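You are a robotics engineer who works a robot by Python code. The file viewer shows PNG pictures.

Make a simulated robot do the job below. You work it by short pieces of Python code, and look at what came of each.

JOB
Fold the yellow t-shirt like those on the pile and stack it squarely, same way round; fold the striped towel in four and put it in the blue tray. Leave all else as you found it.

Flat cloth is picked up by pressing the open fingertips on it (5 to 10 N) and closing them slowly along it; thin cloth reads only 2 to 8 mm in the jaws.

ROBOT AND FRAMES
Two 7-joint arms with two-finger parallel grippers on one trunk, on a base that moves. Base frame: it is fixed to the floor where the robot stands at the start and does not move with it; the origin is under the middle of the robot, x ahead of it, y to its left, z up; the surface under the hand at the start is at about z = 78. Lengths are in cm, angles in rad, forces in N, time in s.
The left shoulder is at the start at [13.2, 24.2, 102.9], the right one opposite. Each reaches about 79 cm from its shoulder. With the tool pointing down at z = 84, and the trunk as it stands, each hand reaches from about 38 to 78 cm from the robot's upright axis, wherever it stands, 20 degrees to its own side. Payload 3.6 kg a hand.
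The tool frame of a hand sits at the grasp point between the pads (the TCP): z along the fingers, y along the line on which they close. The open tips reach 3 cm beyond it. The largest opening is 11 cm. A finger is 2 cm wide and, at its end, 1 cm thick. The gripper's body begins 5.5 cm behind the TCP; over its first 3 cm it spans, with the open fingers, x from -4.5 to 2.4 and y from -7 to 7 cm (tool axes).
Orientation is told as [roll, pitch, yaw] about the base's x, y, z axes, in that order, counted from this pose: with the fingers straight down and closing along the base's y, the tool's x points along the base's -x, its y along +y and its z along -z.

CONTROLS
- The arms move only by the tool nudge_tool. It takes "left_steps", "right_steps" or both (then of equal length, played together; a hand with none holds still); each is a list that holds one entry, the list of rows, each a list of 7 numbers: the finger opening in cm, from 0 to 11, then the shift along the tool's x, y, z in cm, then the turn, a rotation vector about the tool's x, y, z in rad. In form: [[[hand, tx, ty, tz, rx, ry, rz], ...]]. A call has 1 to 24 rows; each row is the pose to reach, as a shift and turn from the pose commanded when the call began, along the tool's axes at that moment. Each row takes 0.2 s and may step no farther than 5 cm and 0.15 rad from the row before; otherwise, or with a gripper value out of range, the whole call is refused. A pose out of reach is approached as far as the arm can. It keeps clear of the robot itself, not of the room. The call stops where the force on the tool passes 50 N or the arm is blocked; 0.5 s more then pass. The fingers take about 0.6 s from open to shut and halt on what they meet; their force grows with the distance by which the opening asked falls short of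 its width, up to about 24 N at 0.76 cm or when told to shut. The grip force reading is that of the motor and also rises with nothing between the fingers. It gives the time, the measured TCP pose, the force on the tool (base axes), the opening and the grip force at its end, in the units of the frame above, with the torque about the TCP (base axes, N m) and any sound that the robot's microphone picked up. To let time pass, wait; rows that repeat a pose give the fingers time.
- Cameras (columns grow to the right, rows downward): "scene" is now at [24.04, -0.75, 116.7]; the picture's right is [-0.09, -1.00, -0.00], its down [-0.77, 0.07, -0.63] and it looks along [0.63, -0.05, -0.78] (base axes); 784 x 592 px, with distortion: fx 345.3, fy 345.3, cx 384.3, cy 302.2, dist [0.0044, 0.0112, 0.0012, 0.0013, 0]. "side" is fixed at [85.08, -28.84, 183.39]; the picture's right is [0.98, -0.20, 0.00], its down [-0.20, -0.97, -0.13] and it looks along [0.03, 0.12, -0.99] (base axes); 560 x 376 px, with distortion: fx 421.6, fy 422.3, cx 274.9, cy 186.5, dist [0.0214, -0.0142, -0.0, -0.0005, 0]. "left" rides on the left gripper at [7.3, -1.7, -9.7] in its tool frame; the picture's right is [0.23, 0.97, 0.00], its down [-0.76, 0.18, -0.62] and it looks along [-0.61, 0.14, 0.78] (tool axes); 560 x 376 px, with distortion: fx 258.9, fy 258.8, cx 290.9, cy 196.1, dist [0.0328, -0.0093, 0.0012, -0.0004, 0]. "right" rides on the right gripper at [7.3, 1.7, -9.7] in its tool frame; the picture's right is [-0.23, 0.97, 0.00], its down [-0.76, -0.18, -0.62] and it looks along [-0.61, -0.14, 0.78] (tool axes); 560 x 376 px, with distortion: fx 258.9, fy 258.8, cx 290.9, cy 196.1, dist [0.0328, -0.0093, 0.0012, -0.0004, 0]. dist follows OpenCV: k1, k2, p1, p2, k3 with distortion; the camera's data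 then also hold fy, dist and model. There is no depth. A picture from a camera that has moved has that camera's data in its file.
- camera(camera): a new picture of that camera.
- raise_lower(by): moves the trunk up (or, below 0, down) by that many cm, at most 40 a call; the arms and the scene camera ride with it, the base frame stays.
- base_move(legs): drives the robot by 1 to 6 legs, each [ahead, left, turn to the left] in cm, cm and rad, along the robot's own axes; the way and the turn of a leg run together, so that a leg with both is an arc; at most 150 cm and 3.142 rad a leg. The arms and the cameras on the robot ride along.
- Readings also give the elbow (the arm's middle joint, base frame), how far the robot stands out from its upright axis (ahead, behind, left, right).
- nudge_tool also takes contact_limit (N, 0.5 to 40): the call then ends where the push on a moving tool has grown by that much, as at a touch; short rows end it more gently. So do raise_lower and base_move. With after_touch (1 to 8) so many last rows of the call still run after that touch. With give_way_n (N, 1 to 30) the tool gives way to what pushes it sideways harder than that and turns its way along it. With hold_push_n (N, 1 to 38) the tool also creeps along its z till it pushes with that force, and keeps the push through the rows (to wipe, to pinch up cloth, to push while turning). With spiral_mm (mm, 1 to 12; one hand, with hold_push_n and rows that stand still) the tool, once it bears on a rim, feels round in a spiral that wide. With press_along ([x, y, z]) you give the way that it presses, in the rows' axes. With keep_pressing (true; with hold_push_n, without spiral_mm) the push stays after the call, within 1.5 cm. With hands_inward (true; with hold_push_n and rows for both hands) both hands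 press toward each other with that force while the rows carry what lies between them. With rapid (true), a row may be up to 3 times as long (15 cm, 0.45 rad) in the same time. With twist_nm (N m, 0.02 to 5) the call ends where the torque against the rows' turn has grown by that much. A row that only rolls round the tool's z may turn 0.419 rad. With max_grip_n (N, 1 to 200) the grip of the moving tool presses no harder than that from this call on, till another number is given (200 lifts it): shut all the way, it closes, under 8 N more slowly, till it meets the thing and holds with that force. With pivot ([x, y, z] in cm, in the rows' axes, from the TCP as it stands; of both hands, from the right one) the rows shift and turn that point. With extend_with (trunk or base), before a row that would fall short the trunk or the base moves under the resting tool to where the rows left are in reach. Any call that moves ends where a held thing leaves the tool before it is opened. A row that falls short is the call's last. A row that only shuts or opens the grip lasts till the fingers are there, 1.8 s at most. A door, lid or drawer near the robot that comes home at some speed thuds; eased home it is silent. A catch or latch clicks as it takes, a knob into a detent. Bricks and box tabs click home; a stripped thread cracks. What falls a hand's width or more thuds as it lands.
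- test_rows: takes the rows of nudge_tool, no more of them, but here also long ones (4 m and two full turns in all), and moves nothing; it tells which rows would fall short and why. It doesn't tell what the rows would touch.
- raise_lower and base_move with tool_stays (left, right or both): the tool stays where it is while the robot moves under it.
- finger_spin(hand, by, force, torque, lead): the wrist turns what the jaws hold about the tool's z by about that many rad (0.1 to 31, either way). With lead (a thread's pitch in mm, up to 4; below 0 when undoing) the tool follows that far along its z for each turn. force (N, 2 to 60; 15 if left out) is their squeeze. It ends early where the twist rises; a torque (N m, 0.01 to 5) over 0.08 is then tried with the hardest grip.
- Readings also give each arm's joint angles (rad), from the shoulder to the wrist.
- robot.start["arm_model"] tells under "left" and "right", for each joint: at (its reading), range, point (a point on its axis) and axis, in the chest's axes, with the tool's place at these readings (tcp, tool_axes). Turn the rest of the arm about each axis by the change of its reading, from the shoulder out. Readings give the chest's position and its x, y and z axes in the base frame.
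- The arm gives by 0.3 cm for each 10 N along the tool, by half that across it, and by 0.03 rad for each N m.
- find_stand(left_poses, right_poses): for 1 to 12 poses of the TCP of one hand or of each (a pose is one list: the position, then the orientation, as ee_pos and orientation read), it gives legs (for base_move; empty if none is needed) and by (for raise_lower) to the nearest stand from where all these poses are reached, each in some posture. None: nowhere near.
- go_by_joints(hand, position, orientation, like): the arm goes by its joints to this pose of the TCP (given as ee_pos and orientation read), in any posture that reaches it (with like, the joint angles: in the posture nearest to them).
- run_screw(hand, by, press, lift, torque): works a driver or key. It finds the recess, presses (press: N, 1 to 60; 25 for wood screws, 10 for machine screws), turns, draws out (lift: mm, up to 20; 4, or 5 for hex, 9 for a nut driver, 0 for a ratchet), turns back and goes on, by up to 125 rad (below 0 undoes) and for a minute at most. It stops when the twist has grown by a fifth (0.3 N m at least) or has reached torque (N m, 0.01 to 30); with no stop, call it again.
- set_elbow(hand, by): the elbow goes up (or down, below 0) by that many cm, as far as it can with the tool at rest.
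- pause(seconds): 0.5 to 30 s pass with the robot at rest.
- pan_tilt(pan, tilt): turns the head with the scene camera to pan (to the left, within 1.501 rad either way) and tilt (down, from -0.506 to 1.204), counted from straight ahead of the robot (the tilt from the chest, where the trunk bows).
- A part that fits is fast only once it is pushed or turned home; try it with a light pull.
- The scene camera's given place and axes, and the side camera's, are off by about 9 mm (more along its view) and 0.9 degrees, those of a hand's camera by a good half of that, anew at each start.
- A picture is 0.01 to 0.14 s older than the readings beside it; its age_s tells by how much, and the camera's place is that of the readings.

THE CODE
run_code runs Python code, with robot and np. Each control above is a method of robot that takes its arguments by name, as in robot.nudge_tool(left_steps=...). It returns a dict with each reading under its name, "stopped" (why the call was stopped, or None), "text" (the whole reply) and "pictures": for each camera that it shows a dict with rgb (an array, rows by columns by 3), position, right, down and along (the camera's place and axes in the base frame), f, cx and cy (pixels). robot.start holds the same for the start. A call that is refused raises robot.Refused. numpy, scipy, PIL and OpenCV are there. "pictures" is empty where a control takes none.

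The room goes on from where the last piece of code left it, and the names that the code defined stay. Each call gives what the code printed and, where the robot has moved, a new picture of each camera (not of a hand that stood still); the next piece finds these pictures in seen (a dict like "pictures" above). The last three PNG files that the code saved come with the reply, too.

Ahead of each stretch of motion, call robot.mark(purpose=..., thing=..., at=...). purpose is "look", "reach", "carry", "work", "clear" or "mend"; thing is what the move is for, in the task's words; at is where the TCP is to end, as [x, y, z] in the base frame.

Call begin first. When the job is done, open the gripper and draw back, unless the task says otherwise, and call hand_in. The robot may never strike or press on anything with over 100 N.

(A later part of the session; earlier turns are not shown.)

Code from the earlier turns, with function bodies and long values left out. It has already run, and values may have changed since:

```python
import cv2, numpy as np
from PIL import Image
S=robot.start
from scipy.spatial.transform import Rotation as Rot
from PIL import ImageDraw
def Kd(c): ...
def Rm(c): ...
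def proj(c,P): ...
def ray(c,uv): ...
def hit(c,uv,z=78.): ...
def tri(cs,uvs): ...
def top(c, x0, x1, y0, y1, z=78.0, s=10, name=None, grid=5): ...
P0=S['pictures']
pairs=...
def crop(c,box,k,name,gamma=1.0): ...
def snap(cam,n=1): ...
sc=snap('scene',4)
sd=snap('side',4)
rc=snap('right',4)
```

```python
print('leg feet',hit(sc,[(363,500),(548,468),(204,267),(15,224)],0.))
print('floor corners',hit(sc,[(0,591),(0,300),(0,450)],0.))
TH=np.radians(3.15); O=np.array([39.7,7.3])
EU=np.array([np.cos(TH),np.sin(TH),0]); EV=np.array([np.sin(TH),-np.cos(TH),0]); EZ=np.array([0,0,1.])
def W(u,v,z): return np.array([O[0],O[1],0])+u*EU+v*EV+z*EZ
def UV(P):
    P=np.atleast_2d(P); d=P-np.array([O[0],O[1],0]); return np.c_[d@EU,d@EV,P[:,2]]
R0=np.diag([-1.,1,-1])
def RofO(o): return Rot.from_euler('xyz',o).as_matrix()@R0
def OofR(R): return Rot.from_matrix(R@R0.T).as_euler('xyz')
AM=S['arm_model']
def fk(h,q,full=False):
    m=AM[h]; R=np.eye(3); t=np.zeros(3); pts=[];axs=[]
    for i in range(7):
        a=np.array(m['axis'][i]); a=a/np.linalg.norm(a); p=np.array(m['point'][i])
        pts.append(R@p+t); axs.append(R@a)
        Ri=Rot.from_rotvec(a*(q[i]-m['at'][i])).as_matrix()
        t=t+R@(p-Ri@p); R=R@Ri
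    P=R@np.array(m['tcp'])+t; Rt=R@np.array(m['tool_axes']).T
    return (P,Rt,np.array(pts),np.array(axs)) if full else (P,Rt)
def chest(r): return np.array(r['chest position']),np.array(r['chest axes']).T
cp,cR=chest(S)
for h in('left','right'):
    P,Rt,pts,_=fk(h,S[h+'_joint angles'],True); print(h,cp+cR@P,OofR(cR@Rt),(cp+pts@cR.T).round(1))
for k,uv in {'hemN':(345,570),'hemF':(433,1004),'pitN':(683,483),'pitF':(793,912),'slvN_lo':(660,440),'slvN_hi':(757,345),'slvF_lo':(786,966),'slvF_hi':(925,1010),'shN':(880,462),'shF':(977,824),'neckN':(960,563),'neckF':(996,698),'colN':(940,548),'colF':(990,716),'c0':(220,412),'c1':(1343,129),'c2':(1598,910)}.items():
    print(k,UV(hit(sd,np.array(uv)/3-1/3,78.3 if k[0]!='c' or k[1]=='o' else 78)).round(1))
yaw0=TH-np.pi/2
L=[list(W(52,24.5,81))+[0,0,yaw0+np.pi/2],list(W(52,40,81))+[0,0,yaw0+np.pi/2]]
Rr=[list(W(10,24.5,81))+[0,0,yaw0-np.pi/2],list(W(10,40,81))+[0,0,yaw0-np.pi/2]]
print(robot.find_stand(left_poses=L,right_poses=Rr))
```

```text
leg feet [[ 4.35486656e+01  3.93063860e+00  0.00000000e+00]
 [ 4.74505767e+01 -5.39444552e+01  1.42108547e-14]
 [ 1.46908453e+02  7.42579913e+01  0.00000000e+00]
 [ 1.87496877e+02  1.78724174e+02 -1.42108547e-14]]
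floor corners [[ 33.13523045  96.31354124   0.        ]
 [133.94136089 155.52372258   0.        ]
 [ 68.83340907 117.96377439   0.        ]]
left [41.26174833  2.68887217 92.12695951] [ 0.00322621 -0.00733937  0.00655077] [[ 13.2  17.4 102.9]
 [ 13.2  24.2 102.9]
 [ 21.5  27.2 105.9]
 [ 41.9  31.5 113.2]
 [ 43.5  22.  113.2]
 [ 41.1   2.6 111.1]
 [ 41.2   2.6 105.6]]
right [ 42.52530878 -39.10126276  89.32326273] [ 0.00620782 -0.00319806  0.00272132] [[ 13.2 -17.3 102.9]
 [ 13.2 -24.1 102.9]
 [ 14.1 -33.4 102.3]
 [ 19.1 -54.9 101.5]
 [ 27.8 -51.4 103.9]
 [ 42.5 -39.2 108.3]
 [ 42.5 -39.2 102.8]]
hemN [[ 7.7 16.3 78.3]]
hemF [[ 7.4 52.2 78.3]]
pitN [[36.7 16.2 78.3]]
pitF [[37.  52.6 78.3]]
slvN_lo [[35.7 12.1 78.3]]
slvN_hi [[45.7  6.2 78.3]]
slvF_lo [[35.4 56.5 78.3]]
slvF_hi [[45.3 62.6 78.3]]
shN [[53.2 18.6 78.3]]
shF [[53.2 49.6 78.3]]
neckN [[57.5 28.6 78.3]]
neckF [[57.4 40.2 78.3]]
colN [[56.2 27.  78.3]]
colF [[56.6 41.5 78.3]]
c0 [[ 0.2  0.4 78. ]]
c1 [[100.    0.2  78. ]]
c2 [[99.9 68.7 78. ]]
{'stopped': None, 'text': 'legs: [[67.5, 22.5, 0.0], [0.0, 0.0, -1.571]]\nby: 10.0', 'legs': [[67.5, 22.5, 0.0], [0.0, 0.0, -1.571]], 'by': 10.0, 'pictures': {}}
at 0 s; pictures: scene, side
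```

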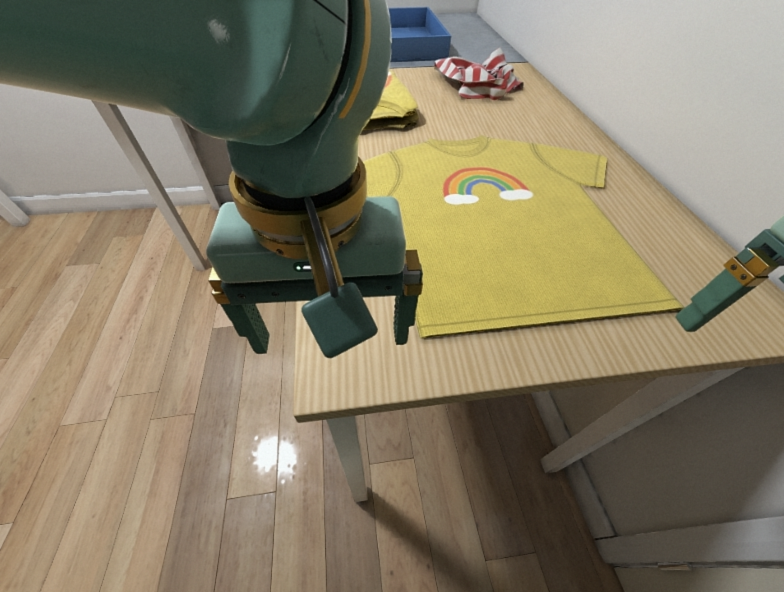

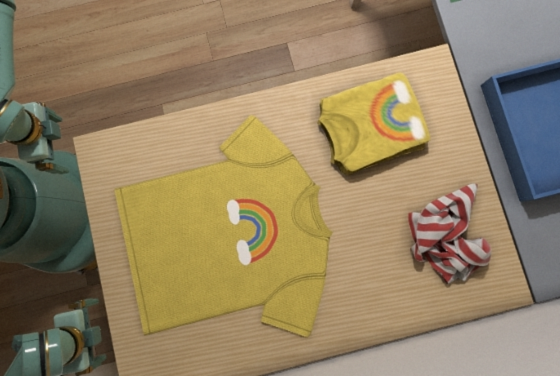

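```python
from scipy.optimize import least_squares
def ik(h,P,Rt,q0,cp=cp,cR=cR,margin=0.05,wq=0.02):
    lo=np.array(AM[h]['range'])[:,0]+margin; hi=np.array(AM[h]['range'])[:,1]-margin
    Pc=cR.T@(np.array(P)-cp); Rc=cR.T@Rt
    q=np.clip(np.array(q0,float),lo,hi)
    for it in range(120):
        p,R,pts,axs=fk(h,q,True)
        e=np.r_[Pc-p,20*Rot.from_matrix(Rc@R.T).as_rotvec()]
        if np.linalg.norm(e)<0.02: break
        J=np.r_[np.cross(axs,p-pts).T,20*axs.T]
        free=np.ones(7,bool)
        for k in range(3):
            Jf=J*free; dq=Jf.T@np.linalg.solve(Jf@Jf.T+2*np.eye(6),e)
            bad=((q<=lo+1e-6)&(dq<0))|((q>=hi-1e-6)&(dq>0))
            if not bad.any(): break
            free&=~bad
        dq*=min(1,0.25/max(1e-9,np.abs(dq).max())); q=np.clip(q+dq,lo,hi)
    return q,float(np.linalg.norm(e))
def Rtool(yaw,tilt=0.,tdir=0.):
    # yaw about z, then fingers tilted by 'tilt' toward the horizontal direction tdir
    ax=np.array([np.sin(tdir),-np.cos(tdir),0])
    return Rot.from_rotvec(ax*tilt).as_matrix()@Rot.from_euler('z',yaw).as_matrix()@R0
for h,sg in(('left',1),('right',-1)):
    for yaw in(-1.57,1.57):
        q=S[h+'_joint angles']; print(h,yaw)
        for (x,z,t,yy) in[(50,88,0,yaw/2),(55,81,0,yaw),(50,100,0.2,yaw),(42,120,0.6,yaw),(55,100,0.3,yaw),(66,82,0,yaw),(70,82,0,yaw),(74,82,0,yaw),(50,84,0,yaw),(38,81,0,yaw),(33,81,0,yaw)]:
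            q,e=ik(h,[x,sg*22,z],Rtool(yy,t),q); pts=cp+fk(h,q,True)[2]@cR.T
            print('  ',x,z,t,round(e,2),q.round(2),pts[3].round(0))
```

```text
left -1.57
   50 88 0 0.0 [ 1.9   0.89 -1.45  2.01  2.34 -2.08  1.05] [ 35.  47. 103.]
   55 81 0 0.0 [ 1.59  0.78 -1.26  1.8   2.11 -2.12  0.13] [37. 44. 97.]
   50 100 0.2 0.0 [ 2.1   0.88 -1.28  2.03  2.57 -2.32  0.46] [ 35.  46. 108.]
   42 120 0.6 0.01 [ 2.87  0.88 -1.46  1.99  2.81 -2.31  0.45] [ 25.  46. 121.]
   55 100 0.3 0.01 [ 2.22  0.85 -1.48  1.92  2.32 -2.05  0.19] [ 35.  46. 110.]
   66 82 0 0.02 [ 1.81  0.53 -1.49  1.2   2.12 -1.93 -0.28] [ 42.  37. 101.]
   70 82 0 0.0 [ 1.81  0.38 -1.45  0.87  2.09 -1.94 -0.45] [ 43.  33. 101.]
   74 82 0 0.41 [ 1.85  0.06 -1.42  0.19  2.01 -1.87 -0.84] [ 45.  23. 102.]
   50 84 0 17.3 [ 1.83 -0.02 -1.54  0.08  2.81 -2.81 -0.21] [ 44.  21. 101.]
   38 81 0 26.4 [ 1.65 -0.04 -1.56  0.08  2.81 -2.81 -0.18] [43. 20. 95.]
   33 81 0 30.34 [ 1.57 -0.06 -1.57  0.08  2.81 -2.81 -0.16] [43. 19. 93.]
left 1.57
   50 88 0 0.0 [ 2.23  0.87 -1.84  2.01  2.31 -1.77  2.43] [ 34.  46. 109.]
   55 81 0 0.01 [ 2.23  0.72 -2.13  1.8   2.17 -1.42  2.95] [ 37.  43. 110.]
   50 100 0.2 0.4 [ 2.92  0.74 -2.31  2.02  2.5  -1.48  2.95] [ 28.  44. 123.]
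   42 120 0.6 7.13 [ 2.92  1.02 -1.62  1.96  2.64 -1.92  2.95] [ 23.  49. 119.]
   55 100 0.3 0.0 [ 2.83  0.71 -2.28  1.92  2.36 -1.42  2.94] [ 30.  43. 122.]
   66 82 0 0.0 [ 2.2   0.42 -2.25  1.2   2.47 -1.42  2.56] [ 42.  35. 110.]
   70 82 0 0.0 [ 2.1   0.3  -2.21  0.87  2.56 -1.53  2.44] [ 43.  31. 108.]
   74 82 0 0.41 [ 1.91  0.04 -2.14  0.19  2.68 -1.77  2.24] [ 45.  23. 102.]
   50 84 0 0.01 [ 2.54  0.69 -2.39  2.02  2.24 -1.24  2.95] [ 35.  43. 116.]
   38 81 0 3.75 [ 2.61  0.86 -2.52  2.36  2.12 -1.13  2.95] [ 31.  47. 115.]
   33 81 0 5.61 [ 2.61  0.96 -2.52  2.46  2.13 -1.18  2.95] [ 29.  49. 114.]
right -1.57
   50 88 0 0.02 [ 1.68  0.85 -1.17  2.01  2.42 -2.35  2.79] [ 36. -46.  99.]
   55 81 0 0.01 [ 2.23  0.72 -2.13  1.8   2.17 -1.42  2.95] [ 37. -43. 110.]
   50 100 0.2 0.4 [ 2.92  0.74 -2.31  2.02  2.5  -1.48  2.95] [ 28. -44. 123.]
   42 120 0.6 7.12 [ 2.92  1.02 -1.62  1.96  2.64 -1.92  2.95] [ 23. -49. 119.]
   55 100 0.3 0.0 [ 2.83  0.71 -2.28  1.92  2.36 -1.42  2.94] [ 30. -43. 122.]
   66 82 0 0.0 [ 2.2   0.42 -2.25  1.2   2.47 -1.42  2.56] [ 42. -35. 110.]
   70 82 0 0.0 [ 2.1   0.31 -2.21  0.87  2.56 -1.53  2.44] [ 43. -31. 108.]
   74 82 0 0.4 [ 1.91  0.04 -2.13  0.19  2.68 -1.78  2.24] [ 45. -23. 102.]
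   50 84 0 0.01 [ 2.54  0.69 -2.39  2.02  2.24 -1.24  2.95] [ 35. -43. 116.]
   38 81 0 3.74 [ 2.61  0.86 -2.52  2.36  2.12 -1.13  2.95] [ 31. -47. 115.]
   33 81 0 5.61 [ 2.61  0.97 -2.52  2.46  2.13 -1.18  2.95] [ 29. -49. 114.]
right 1.57
   50 88 0 0.01 [ 1.5   0.78 -0.94  2.01  2.57 -2.66  1.45] [ 36. -44.  95.]
   55 81 0 0.0 [ 1.23  0.6  -0.74  1.8   2.33 -2.81  0.53] [ 36. -40.  88.]
   50 100 0.2 0.0 [ 1.87  0.81 -0.99  2.03  2.77 -2.7   0.77] [ 37. -45. 104.]
   42 120 0.6 0.01 [ 2.87  0.88 -1.47  1.99  2.81 -2.31  0.45] [ 25. -46. 121.]
   55 100 0.3 0.01 [ 2.22  0.85 -1.48  1.92  2.32 -2.05  0.19] [ 35. -46. 110.]
   66 82 0 0.02 [ 1.81  0.53 -1.49  1.2   2.12 -1.93 -0.28] [ 42. -37. 101.]
   70 82 0 0.0 [ 1.81  0.38 -1.46  0.88  2.09 -1.94 -0.45] [ 43. -33. 101.]
   74 82 0 0.39 [ 1.85  0.06 -1.42  0.19  2.01 -1.87 -0.84] [ 45. -23. 102.]
   50 84 0 17.32 [ 1.83 -0.02 -1.54  0.08  2.81 -2.81 -0.21] [ 44. -21. 101.]
   38 81 0 26.42 [ 1.65 -0.04 -1.56  0.08  2.81 -2.81 -0.18] [ 43. -20.  95.]
   33 81 0 30.36 [ 1.57 -0.06 -1.57  0.08  2.81 -2.81 -0.16] [ 43. -19.  93.]
at 0 s; pictures: none, as the robot has not moved
```

```python
last=S
def upd(r):
    global last
    last=r; return r
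def show(r=None):
    r=r or last
    print('t',r['time_s'],'stopped:',r['stopped'])
    for h in('left','right'):
        if h+'_ee_pos' in r:
            print(' ',h,'uvz',UV(np.array(r[h+'_ee_pos']))[0].round(2),'o',r[h+'_orientation'],'F',r[h+'_force'],'open',r[h+'_opening'],'grip',r[h+'_grasp_force'],'q',r[h+'_joint angles'],'elb',UV(np.array(r[h+'_elbow']))[0].round(0))
    b=r.get('robot x, y, heading')
    if b: print('  base uv',UV(np.array([b[0],b[1],0]))[0,:2].round(1),'hd',round(b[2]-(TH-np.pi/2),3),'out',r.get('stands out'))
def leg_to(u,v,dh=0.):
    x,y,a=last['robot x, y, heading']; T=W(u,v,0)[:2]-[x,y]; th=TH-np.pi/2+dh-a
    d=np.array([[np.cos(a),np.sin(a)],[-np.sin(a),np.cos(a)]])@T
    if abs(th)>1e-4:
        V=np.array([[np.sin(th),-(1-np.cos(th))],[1-np.cos(th),np.sin(th)]])/th; d=np.linalg.solve(V,d)
    return [float(d[0]),float(d[1]),float(th)]
lg=leg_to(31,-33); print(lg)
robot.mark(purpose='reach',thing='yellow t-shirt',at=[float(a) for a in W(33.7,8.4,92)])
r=upd(robot.base_move(legs=[lg])); print(r['text']); show()
```

```text
[23.379353277048807, 85.92306024955462, -1.5148184553570754]
time_s: 4.7
left_ee_pos: [73.96, 0.25, 92.12]
left_orientation: [0.004, -0.005, -1.503]
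left_force: [-0.2, -0.1, -0.1]
left_wrist_torque: [0.02, -0.01, -0.01]
left_opening: 10.99
left_grasp_force: 0.1
left_joint angles: [2.244, 0.328, -1.635, 2.047, 2.436, -1.772, 2.25]
left_elbow: [102.8, 1.42, 113.19]
right_ee_pos: [32.33, -3.55, 89.3]
right_orientation: [0.007, -0.003, -1.506]
right_force: [-0.6, 0.1, -0.3]
right_wrist_torque: [-0.01, -0.07, 0.01]
right_opening: 10.99
right_grasp_force: 0.0
right_joint angles: [1.314, 1.456, -0.763, 2.166, 2.461, -2.25, 1.499]
right_elbow: [15.2, 18.92, 101.58]
trunk travel left (down, up): [-14.8, 61.5]
robot x, y, heading: [68.55, 41.27, -1.505]
stands out: [49.0, 30.0, 37.0, 62.0]
chest position: [69.45, 29.98, 103.47]
chest axes: [[0.0583, -0.9472, -0.3152], [0.9981, 0.0613, 0.0006], [0.0188, -0.3146, 0.949]]
head pan, tilt: [-0.087, 0.89]
cut short: leg 1
t 4.7 stopped: None
  left uvz [33.82  8.92 92.12] o [0.004, -0.005, -1.503] F [-0.2, -0.1, -0.1] open 10.99 grip 0.1 q [2.244, 0.328, -1.635, 2.047, 2.436, -1.772, 2.25] elb [ 63.   9. 113.]
  right uvz [-7.96 10.43 89.3 ] o [0.007, -0.003, -1.506] F [-0.6, 0.1, -0.3] open 10.99 grip 0.0 q [1.314, 1.456, -0.763, 2.166, 2.461, -2.25, 1.499] elb [-24. -13. 102.]
  base uv [ 30.7 -32.3] hd 0.011 out [49.0, 30.0, 37.0, 62.0]
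at 5 s; pictures: scene, right, left, side
```

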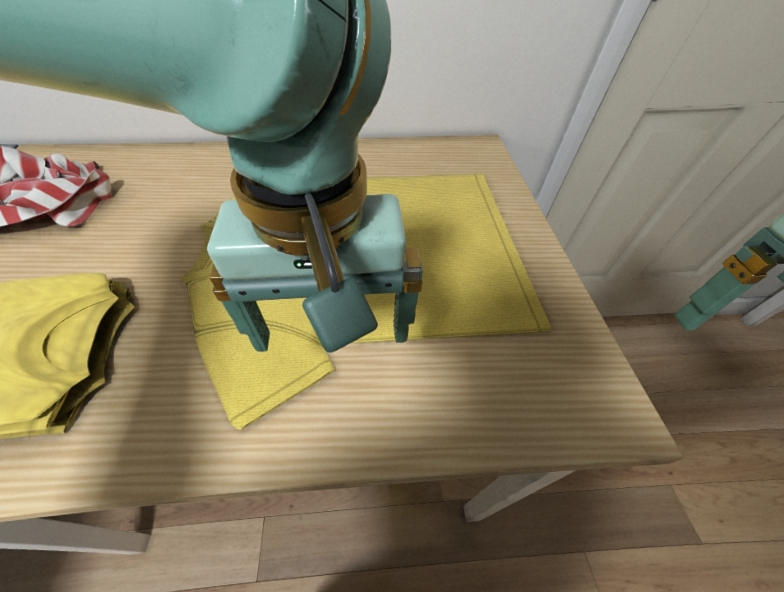

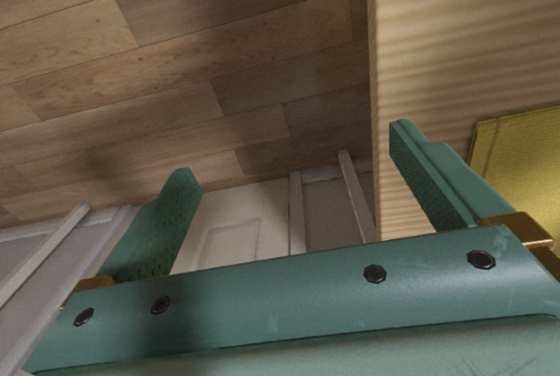

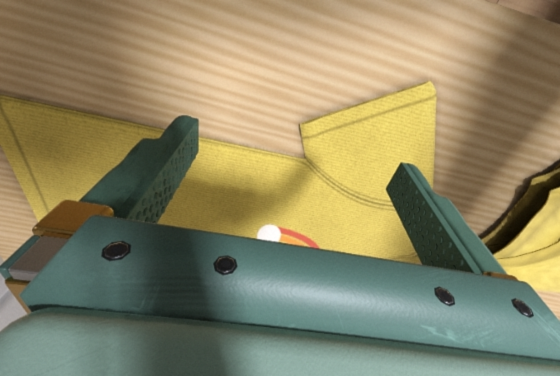

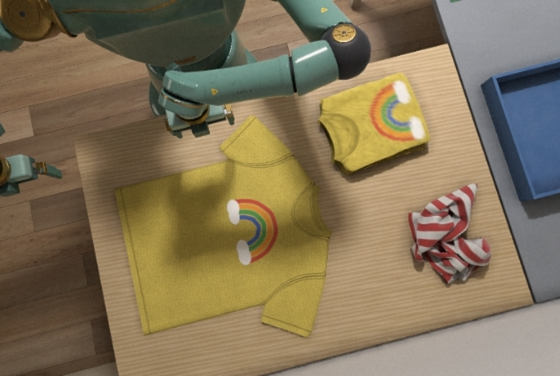

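```python
def topuv(c,u0,u1,v0,v1,z=78.3,s=14,name=None,grid=5,marks=[]):
    # as the robot sees it: right = -u, up = +v
    us=u1-(np.arange(int((u1-u0)*s))+.5)/s; vs=v1-(np.arange(int((v1-v0)*s))+.5)/s
    U,V=np.meshgrid(us,vs); P=np.array([O[0],O[1],z])+U.reshape(-1,1)*EU+V.reshape(-1,1)*EV
    uv=proj(c,P)
    im=cv2.remap(c['rgb'],uv[:,0].reshape(U.shape).astype('f4'),uv[:,1].reshape(U.shape).astype('f4'),cv2.INTER_CUBIC)
    I=Image.fromarray(im).convert('RGBA'); Ov=Image.new('RGBA',I.size,(0,0,0,0)); d=ImageDraw.Draw(Ov)
    if grid:
        for x in range(int(np.ceil(u0/grid)*grid),int(u1)+1,grid):
            d.line([((u1-x)*s,0),((u1-x)*s,I.size[1])],fill=(0,0,255,80 if x%10==0 else 40)); d.text(((u1-x)*s+2,2),str(x),fill=(255,0,0,255))
        for y in range(int(np.ceil(v0/grid)*grid),int(v1)+1,grid):
            d.line([(0,(v1-y)*s),(I.size[0],(v1-y)*s)],fill=(0,0,255,80 if y%10==0 else 40)); d.text((2,(v1-y)*s+2),str(y),fill=(255,0,0,255))
    for m in marks:
        x,y=(u1-m[0])*s,(v1-m[1])*s; d.ellipse([x-4,y-4,x+4,y+4],outline=(255,0,255,255),width=2)
    I=Image.alpha_composite(I,Ov).convert('RGB')
    if name: I.save(name)
    return I
def cat(ims,name,vert=False):
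    if vert:
        I=Image.new('RGB',(max(i.size[0] for i in ims),sum(i.size[1] for i in ims))); y=0
        for i in ims: I.paste(i,(0,y)); y+=i.size[1]
    else:
        I=Image.new('RGB',(sum(i.size[0] for i in ims),max(i.size[1] for i in ims))); x=0
        for i in ims: I.paste(i,(x,0)); x+=i.size[0]
    I.save(name)
P1=dict(seen)
cat([topuv(P1[k],-5,70,-5,45,s=12) for k in('side','scene')],'a.png')
cat([topuv(P1[k],-5,70,-5,45,s=12) for k in('left','right')],'b.png')
crop(P1['scene'],(0,255,170,455),6,'c.png',0.8)
```

```text
at 5 s; pictures: a.png, b.png, c.png
```

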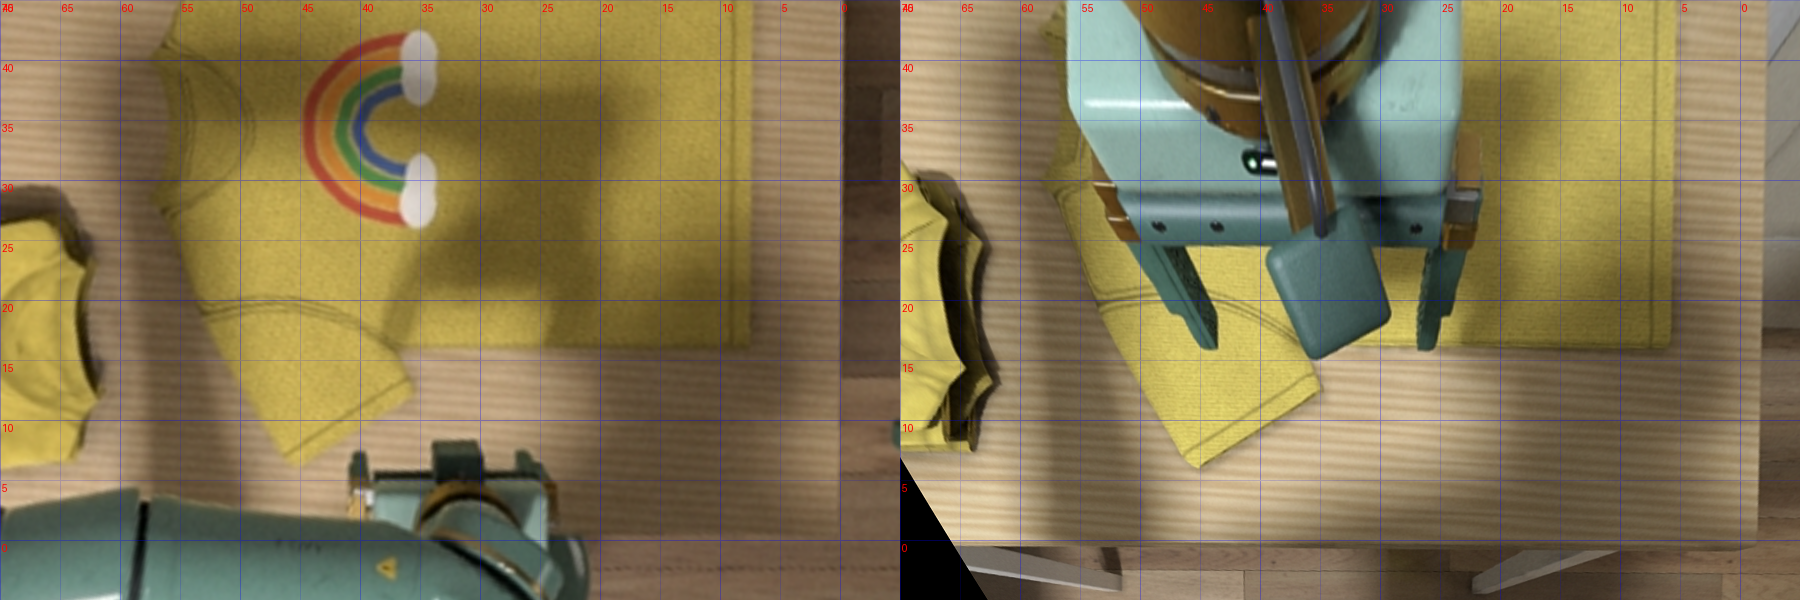

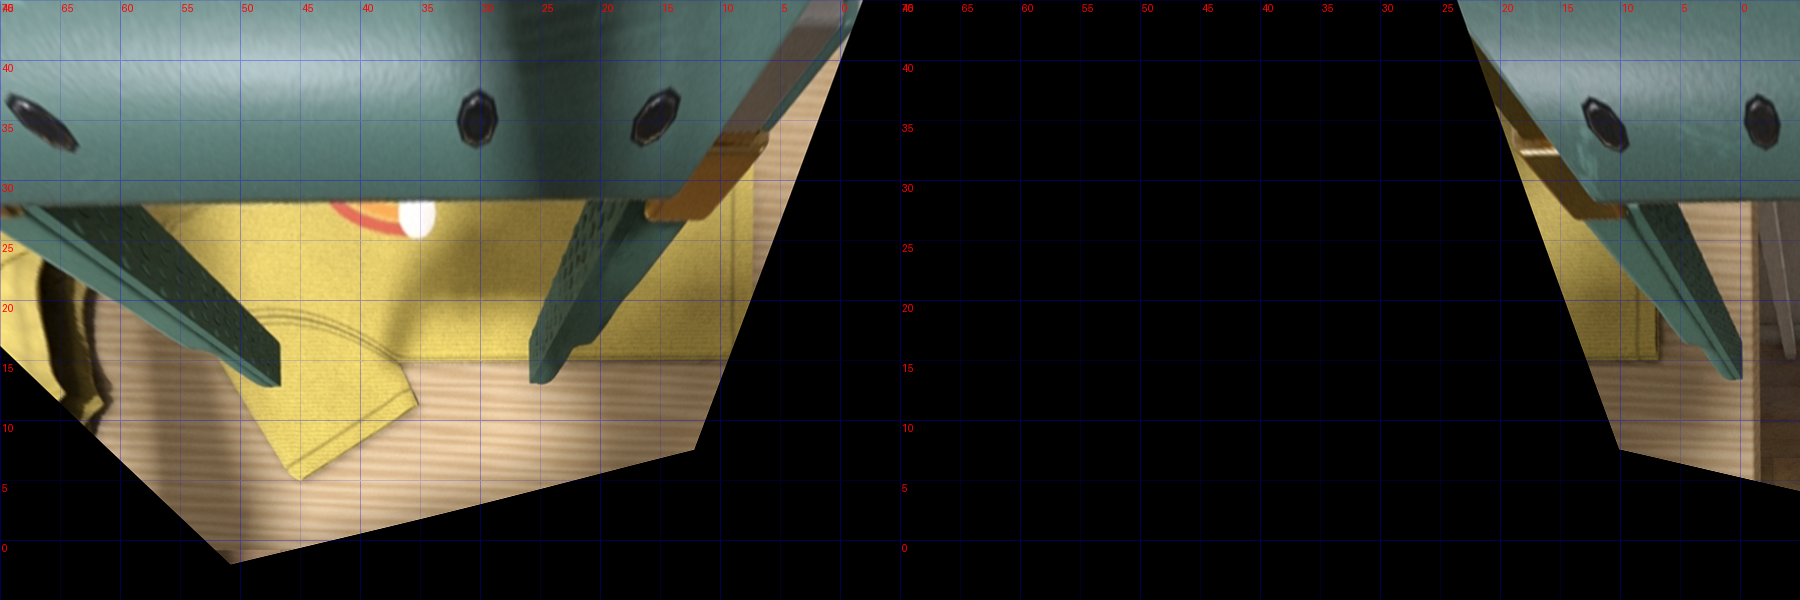

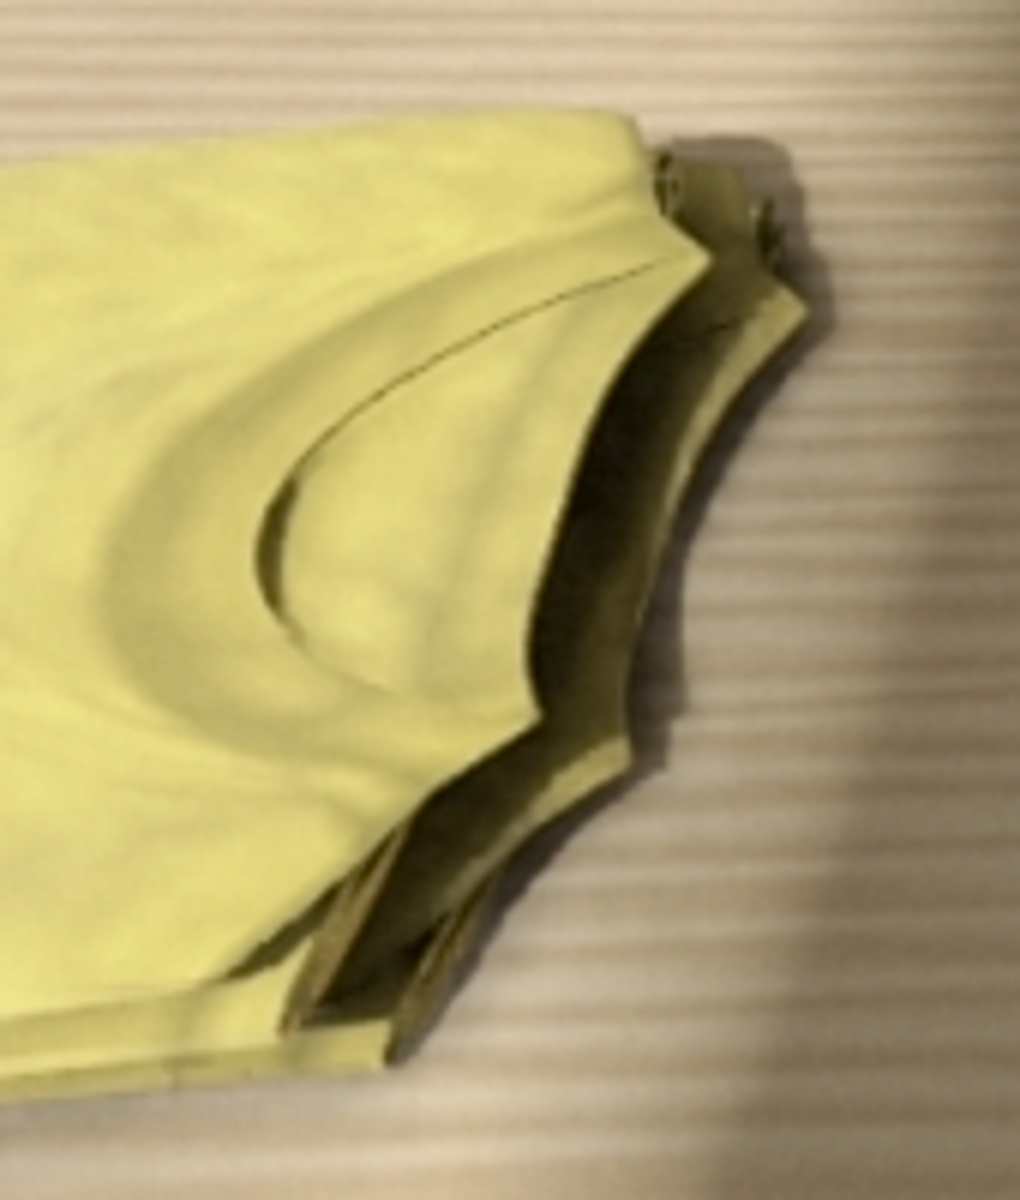

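```python
def r2p(c,px,py,u1=70,v1=45,s=12,z=78.3): return proj(c,W(u1-px/s,v1-py/s,z))[0]
obs=[]
def ob(cam,c,name,uv,sig=0.8): obs.append((cam,c,name,np.array(uv,float),sig))
for k,uv in {'hemN':(345,570),'hemF':(433,1004),'pitN':(683,483),'pitF':(793,912),'slvN_lo':(660,440),'slvN_hi':(757,345),'slvF_lo':(786,966),'slvF_hi':(925,1010),'neckN':(960,563),'neckF':(996,698),'T0':(220,412),'T1':(1343,129),'T2':(1598,910),'clN':(701,636),'clF':(732,757)}.items(): ob('side',P0['side'],k,np.array(uv)/3-1/3,0.6)
for k,uv in {'T0':(589,832),'hemN':(841,676),'hemF':(1368,617),'slvF_lo':(1209,375),'slvF_hi':(1216,314),'T2':(1055,126),'neckF':(964,271),'neckN':(859,277),'clN':(922,399),'clF':(1032,390),'pitF':(1160,368)}.items(): ob('scene',P0['scene'],k,np.array(uv)/2-.25)
ob('left',P0['left'],'T0',(361,79),1.5); ob('right',P0['right'],'hemF',(262.5,188.5),1.5); ob('right',P0['right'],'T3',(73,159),1.5)
for k,p in {'slvN_hi':(298,467),'slvN_lo':(423,390),'hemN':(771,348),'T0':(857,545),'neckN':(142,182)}.items(): ob('scene',P1['scene'],k,r2p(P1['scene'],*p))
ob('scene',P1['scene'],'T3',(499,136)); ob('scene',P1['scene'],'hemF',(484,175))
for k,p in {'slvN_hi':(300,481),'slvN_lo':(419,405),'pitN':(399,360)}.items(): ob('left',P1['left'],k,r2p(P1['left'],*p),1.5)
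ob('right',P1['right'],'hemN',r2p(P1['right'],759,360),1.5)
CAMS=['side','scene','left','right']
def corr(c,d):
    R=Rm(c); c2=dict(c); c2['position']=np.array(c['position'])+d[:3]@R
    R2=Rot.from_rotvec(d[3:]).as_matrix().T@R; c2['right'],c2['down'],c2['along']=R2; return c2
def ba():
    names=sorted({o[2] for o in obs}); x0=np.r_[np.zeros(24),78.,np.concatenate([hit(*[(o[1],o[3]) for o in obs if o[2]==n][0])[0,:2] for n in names])]
    def res(x):
        out=[]
        for cam,c,n,uv,sg in obs:
            i=names.index(n); P=np.r_[x[25+2*i:27+2*i],x[24]+(0 if n[0]=='T' else .35)]
            k=CAMS.index(cam); out+=list((proj(corr(c,x[6*k:6*k+6]),P)[0]-uv)/sg)
        for k in range(4):
            f=1 if k<2 else .6; out+=list(x[6*k:6*k+6]/(f*np.array([.5,.5,.8,.009,.009,.009])))
        out.append((x[24]-ZPRI[0])/ZPRI[1]); return np.array(out)
    s=least_squares(res,x0,loss='soft_l1'); x=s.x
    print('cost',s.cost,'z',x[24]); rr=res(x)
    for j,o in enumerate(obs):
        if np.abs(rr[2*j:2*j+2]).max()>1.5: print(' big',o[0],o[2],(rr[2*j:2*j+2]*o[4]).round(1))
    C={c:x[6*k:6*k+6] for k,c in enumerate(CAMS)}
    for c in C: print(c,C[c].round(3))
    PT={n:UV(np.r_[x[25+2*i:27+2*i],x[24]])[0] for i,n in enumerate(names)}
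    return C,PT
ZPRI=(78,.5)
CAL,PT=ba()
for n in PT: print(n,PT[n][:2].round(2))
def cal(pics,k): return corr(pics[k],CAL[k])
cat([topuv(cal(P1,k),55,100,0,35,z=82.5,s=20) for k in('side','scene')],'a.png')
```

```text
cost 18.132607554652072 z 78.1437422991456
 big side hemN [-0.4 -1.1]
 big side slvN_lo [-0.2  1.2]
 big scene T2 [ 1.4 -0.4]
 big scene hemF [-2.  -0.9]
 big left pitN [-2.6 -0.3]
side [-0.037 -0.324 -0.286  0.007 -0.009 -0.008]
scene [-0.267  0.442  0.711 -0.016  0.002 -0.013]
left [-0.261  0.01  -0.16   0.    -0.002  0.001]
right [ 0.013 -0.058 -0.054  0.001 -0.001  0.004]
T0 [-1.09 -0.72]
T1 [99.23 -1.59]
T2 [99.39 66.8 ]
T3 [-0.77 66.52]
clF [34.62 38.23]
clN [34.46 27.92]
hemF [ 6.88 51.26]
hemN [ 6.71 14.96]
neckF [56.89 38.84]
neckN [57.01 27.19]
pitF [36.51 51.45]
pitN [36.13 14.97]
slvF_hi [44.88 61.47]
slvF_lo [34.92 55.42]
slvN_hi [44.7   4.92]
slvN_lo [34.74 11.17]
at 5 s; pictures: a.png
```

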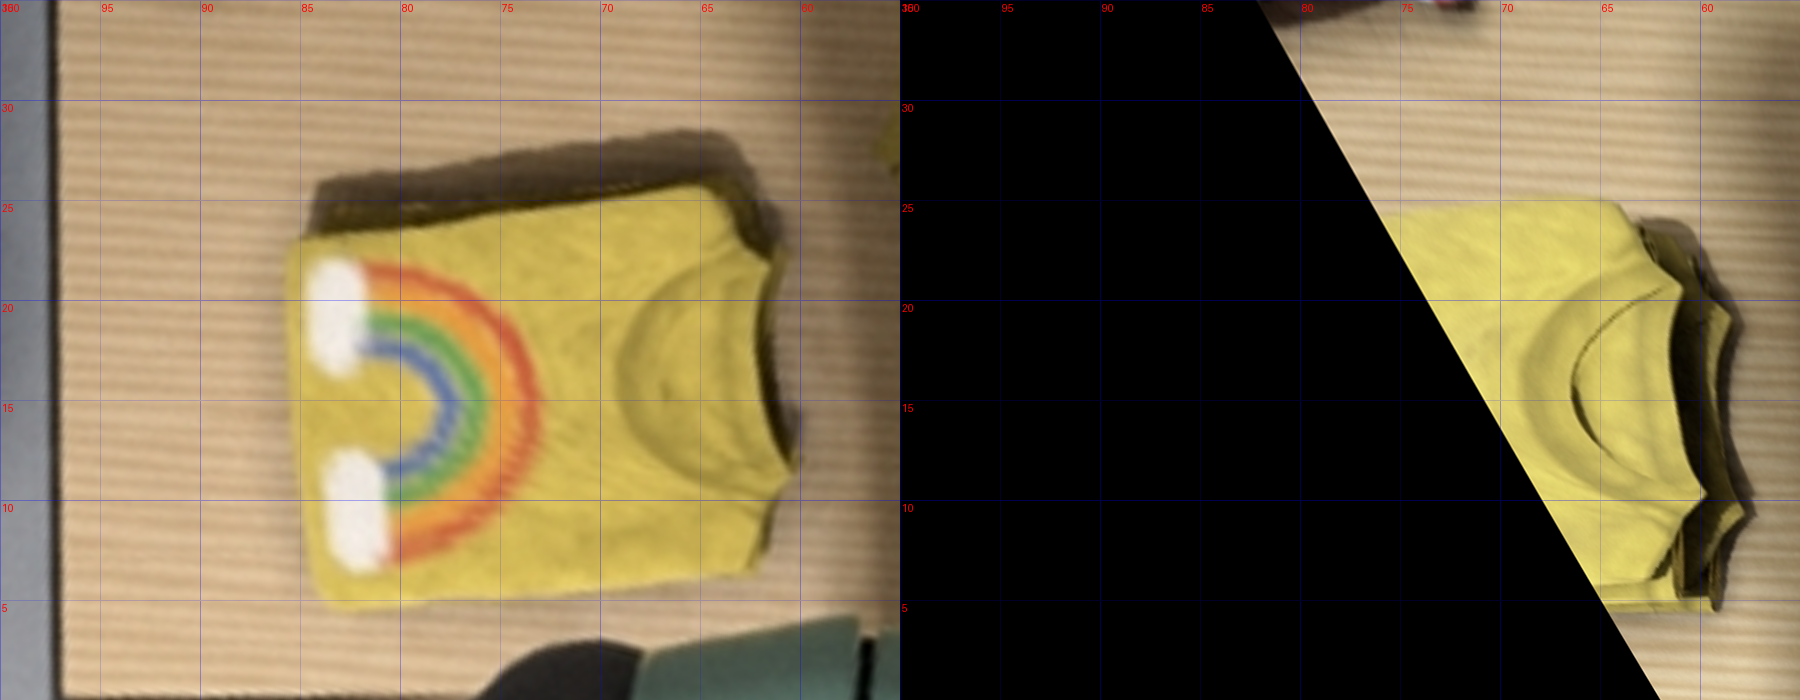

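```python
from scipy.interpolate import CubicSpline, PchipInterpolator
YAW0=TH-np.pi/2
def RT(yaw=0.,tilt=0.,tdir=0.):
    # yaw, tdir counted from the +v direction (0 = into the table, +90 deg = +u), in degrees
    return Rtool(YAW0+np.radians(yaw),np.radians(tilt),YAW0+np.radians(tdir))
def pose(h,r=None):
    r=r or last; return np.array(r[h+'_ee_pos']),RofO(r[h+'_orientation'])
GR={'left':11.,'right':11.}
def ease(n,a=0.25,b=0.3):
    t=(np.arange(n*20)+.5)/(n*20); w=np.ones_like(t)
    if a>0: w*=np.sin(np.pi/2*np.minimum(1,t/a))
    if b>0: w*=np.sin(np.pi/2*np.minimum(1,(1-t)/b))
    c=np.cumsum(w); return (c/c[-1])[19::20]
def plan(wps,n,a=0.25,b=0.3,knots=None,interp='pchip'):
    # wps: {hand:[(uvz,R or None,opening or None),...]}
    data={}
    for h,w in wps.items():
        p0,r0=pose(h); Ps=[p0];Rs=[r0];Gs=[GR[h]]
        for (p,R,g) in w:
            Ps.append(W(*p)); Rs.append(Rs[-1] if R is None else R); Gs.append(Gs[-1] if g is None else g)
        data[h]=(np.array(Ps),Rs,np.array(Gs,float))
    if knots is None:
        seg=np.max([np.maximum(np.linalg.norm(np.diff(P,axis=0),axis=1),[25*Rot.from_matrix(R[i].T@R[i+1]).magnitude() for i in range(len(R)-1)]) for P,R,G in data.values()],axis=0)+1e-3
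        knots=np.r_[0,np.cumsum(seg)]/seg.sum()
    s=ease(n,a,b); out={}; absl={}
    for h,(P,R,G) in data.items():
        F=PchipInterpolator if interp=='pchip' else (lambda k,y:CubicSpline(k,y,bc_type='natural'))
        Pi=F(knots,P)(s); Gi=np.interp(s,knots,G)
        rv=np.array([Rot.from_matrix(R[0].T@x).as_rotvec() for x in R]); rvi=PchipInterpolator(knots,rv)(s)
        out[h]=[[float(np.clip(g,0,11))]+[float(x) for x in R[0].T@(p-P[0])]+[float(x) for x in v] for g,p,v in zip(Gi,Pi,rvi)]
        A=np.r_[np.zeros((1,7)),out[h]]
        st=np.linalg.norm(np.diff(A[:,1:4],axis=0),axis=1).max(); sr=max((Rot.from_rotvec(A[i,4:]).inv()*Rot.from_rotvec(A[i+1,4:])).magnitude() for i in range(n))
        if st>4.95 or sr>0.149: print('STEP TOO BIG',h,round(st,2),round(sr,3))
    return out
def kw(rows): return {h+'_steps':[r] for h,r in rows.items()}
def test(rows): 
    t=robot.test_rows(**kw(rows))['text']; print(t); return t
def run(rows,**k):
    r=upd(robot.nudge_tool(**kw(rows),**k))
    for h in rows: GR[h]=rows[h][-1][0]
    extra=[l for l in r['text'].split('\n') if not l.startswith(('left_','right_','time_s','trunk','robot x','stands','chest','head'))]
    if extra: print(extra)
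    return r
def mark(p,t,uvz): robot.mark(purpose=p,thing=t,at=[round(float(a),1) for a in W(*uvz)])
RL,RR=RT(-90),RT(90)
rows=plan({'left':[((52.3,23.45,84.3),RL,5.)],'right':[((8.8,23.45,84.3),RR,5.)]},15,.2,.25)
test(rows)
```

```text
every row is in reach
at 5 s; pictures: scene, side
```

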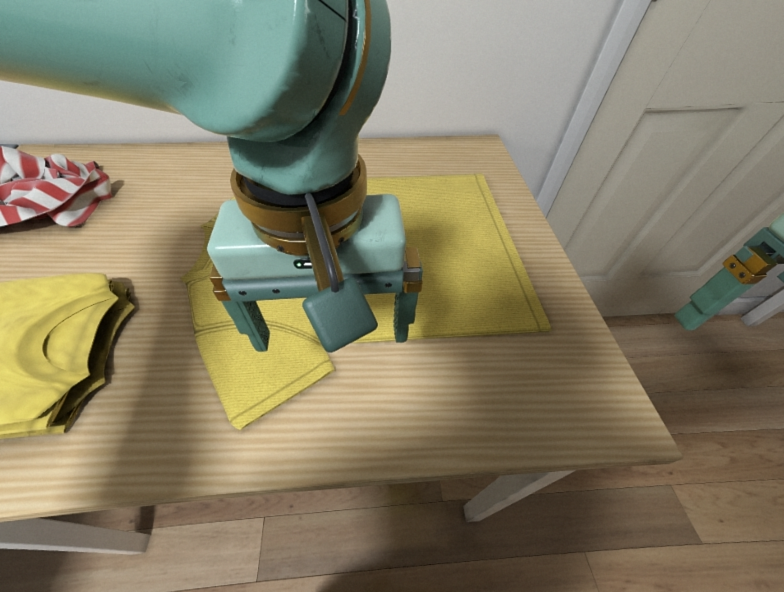

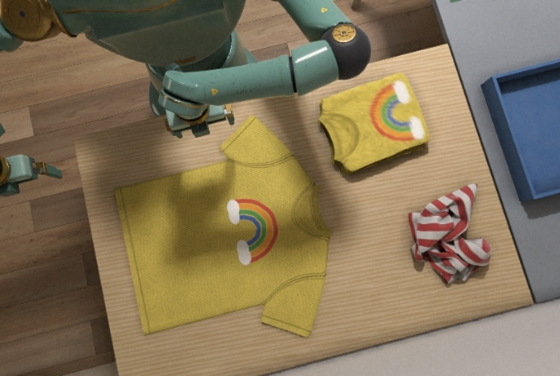

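```python
mark('reach','yellow t-shirt',(52.3,23.45,81.7))
r=run(rows); show()
```

```text
["left joints allow a turn about the tool's z of: [3.491, -3.491]", "right joints allow a turn about the tool's z of: [2.967, -3.491]"]
t 8.6 stopped: None
  left uvz [52.38 23.45 84.33] o [-0.003, -0.002, -3.086] F [0.1, 0.1, 0.1] open 5.08 grip 0.1 q [1.651, 0.731, -1.234, 1.754, 2.217, -2.217, 0.188] elb [74.  5. 98.]
  right uvz [ 8.87 23.42 84.29] o [0.0, 0.003, 0.051] F [-0.2, 0.3, -0.1] open 5.11 grip 0.0 q [1.492, 0.716, -1.014, 1.777, 2.269, -2.452, 0.321] elb [-12.   5.  95.]
  base uv [ 30.6 -32.3] hd 0.011 out [62.0, 30.0, 50.0, 50.0]
at 9 s; pictures: scene, right, left, side
```

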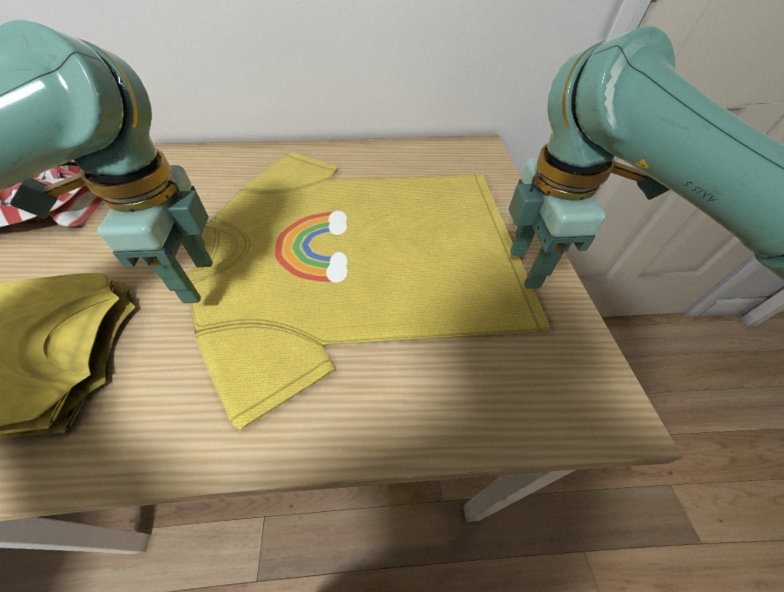

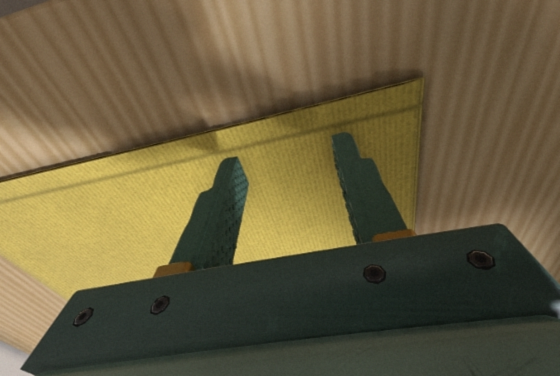

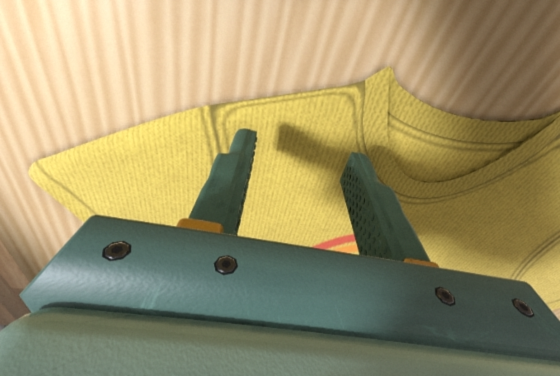

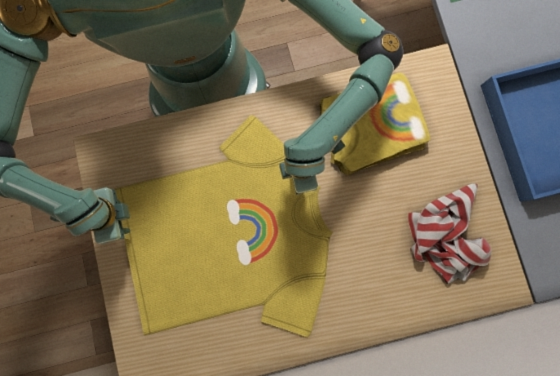

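```python
P2=dict(seen)
cat([topuv(cal(P2,'left'),42,62,10,40,z=78.6,s=25,marks=[(52.3,23.45),(52.3,20.45),(52.3,26.45)]),topuv(cal(P2,'right'),0,20,10,40,z=78.6,s=25,marks=[(8.8,23.45),(8.8,20.45),(8.8,26.45)]),topuv(cal(P2,'scene'),0,62,0,65,z=78.6,s=12)],'a.png')
```

```text
at 9 s; pictures: a.png
```

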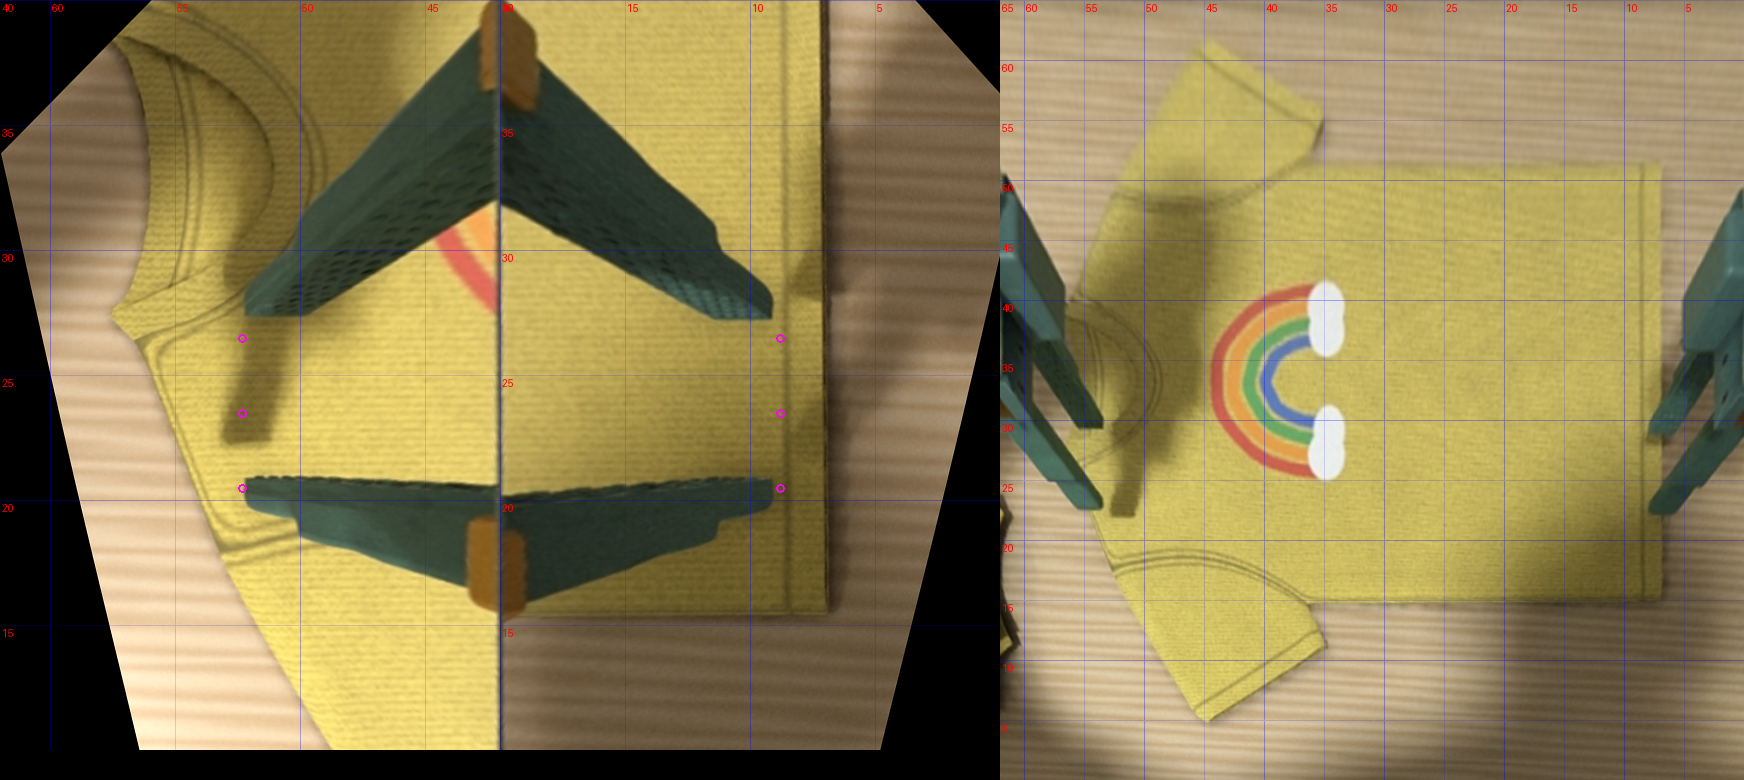

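```python
rows=plan({'left':[((52.4,23.65,82.2),RL,5.)],'right':[((8.8,23.8,82.2),RR,5.)]},3)
r=run(rows); show()
def still(hs,gs): return {h:[[float(g),0,0,0,0,0,0] for g in (gs[h] if isinstance(gs,dict) else gs)] for h in hs}
BOTH=('left','right')
r=run(still(BOTH,[5.]*4),hold_push_n=7); show()
```

```text
["left joints allow a turn about the tool's z of: [3.491, -3.491]", "right joints allow a turn about the tool's z of: [2.967, -3.491]"]
t 9.5 stopped: None
  left uvz [52.39 23.59 82.21] o [0.005, -0.002, -3.086] F [0.1, -0.3, 0.4] open 5.08 grip 0.1 q [1.593, 0.73, -1.22, 1.754, 2.138, -2.178, 0.154] elb [74.  5. 97.]
  right uvz [ 8.71 23.78 82.26] o [0.0, -0.005, 0.059] F [-0.4, 0.0, 0.0] open 5.11 grip 0.1 q [1.422, 0.703, -0.976, 1.759, 2.189, -2.423, 0.258] elb [-11.   4.  93.]
  base uv [ 30.6 -32.3] hd 0.011 out [62.0, 30.0, 50.0, 50.0]
["left joints allow a turn about the tool's z of: [3.491, -3.142]", "right joints allow a turn about the tool's z of: [2.967, -3.491]"]
t 11.3 stopped: None
  left uvz [52.42 23.52 81.25] o [0.005, -0.002, -3.086] F [0.0, 0.1, 0.1] open 4.78 grip 0.1 q [1.567, 0.728, -1.216, 1.752, 2.105, -2.159, 0.138] elb [74.  5. 96.]
  right uvz [ 8.81 23.72 81.4 ] o [-0.002, -0.005, 0.059] F [-1.1, -0.3, 5.3] open 5.01 grip 0.1 q [1.396, 0.698, -0.969, 1.756, 2.155, -2.407, 0.239] elb [-11.   4.  92.]
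  base uv [ 30.6 -32.3] hd 0.011 out [62.0, 30.0, 50.0, 50.0]
at 11 s; pictures: scene, right, left, side
```

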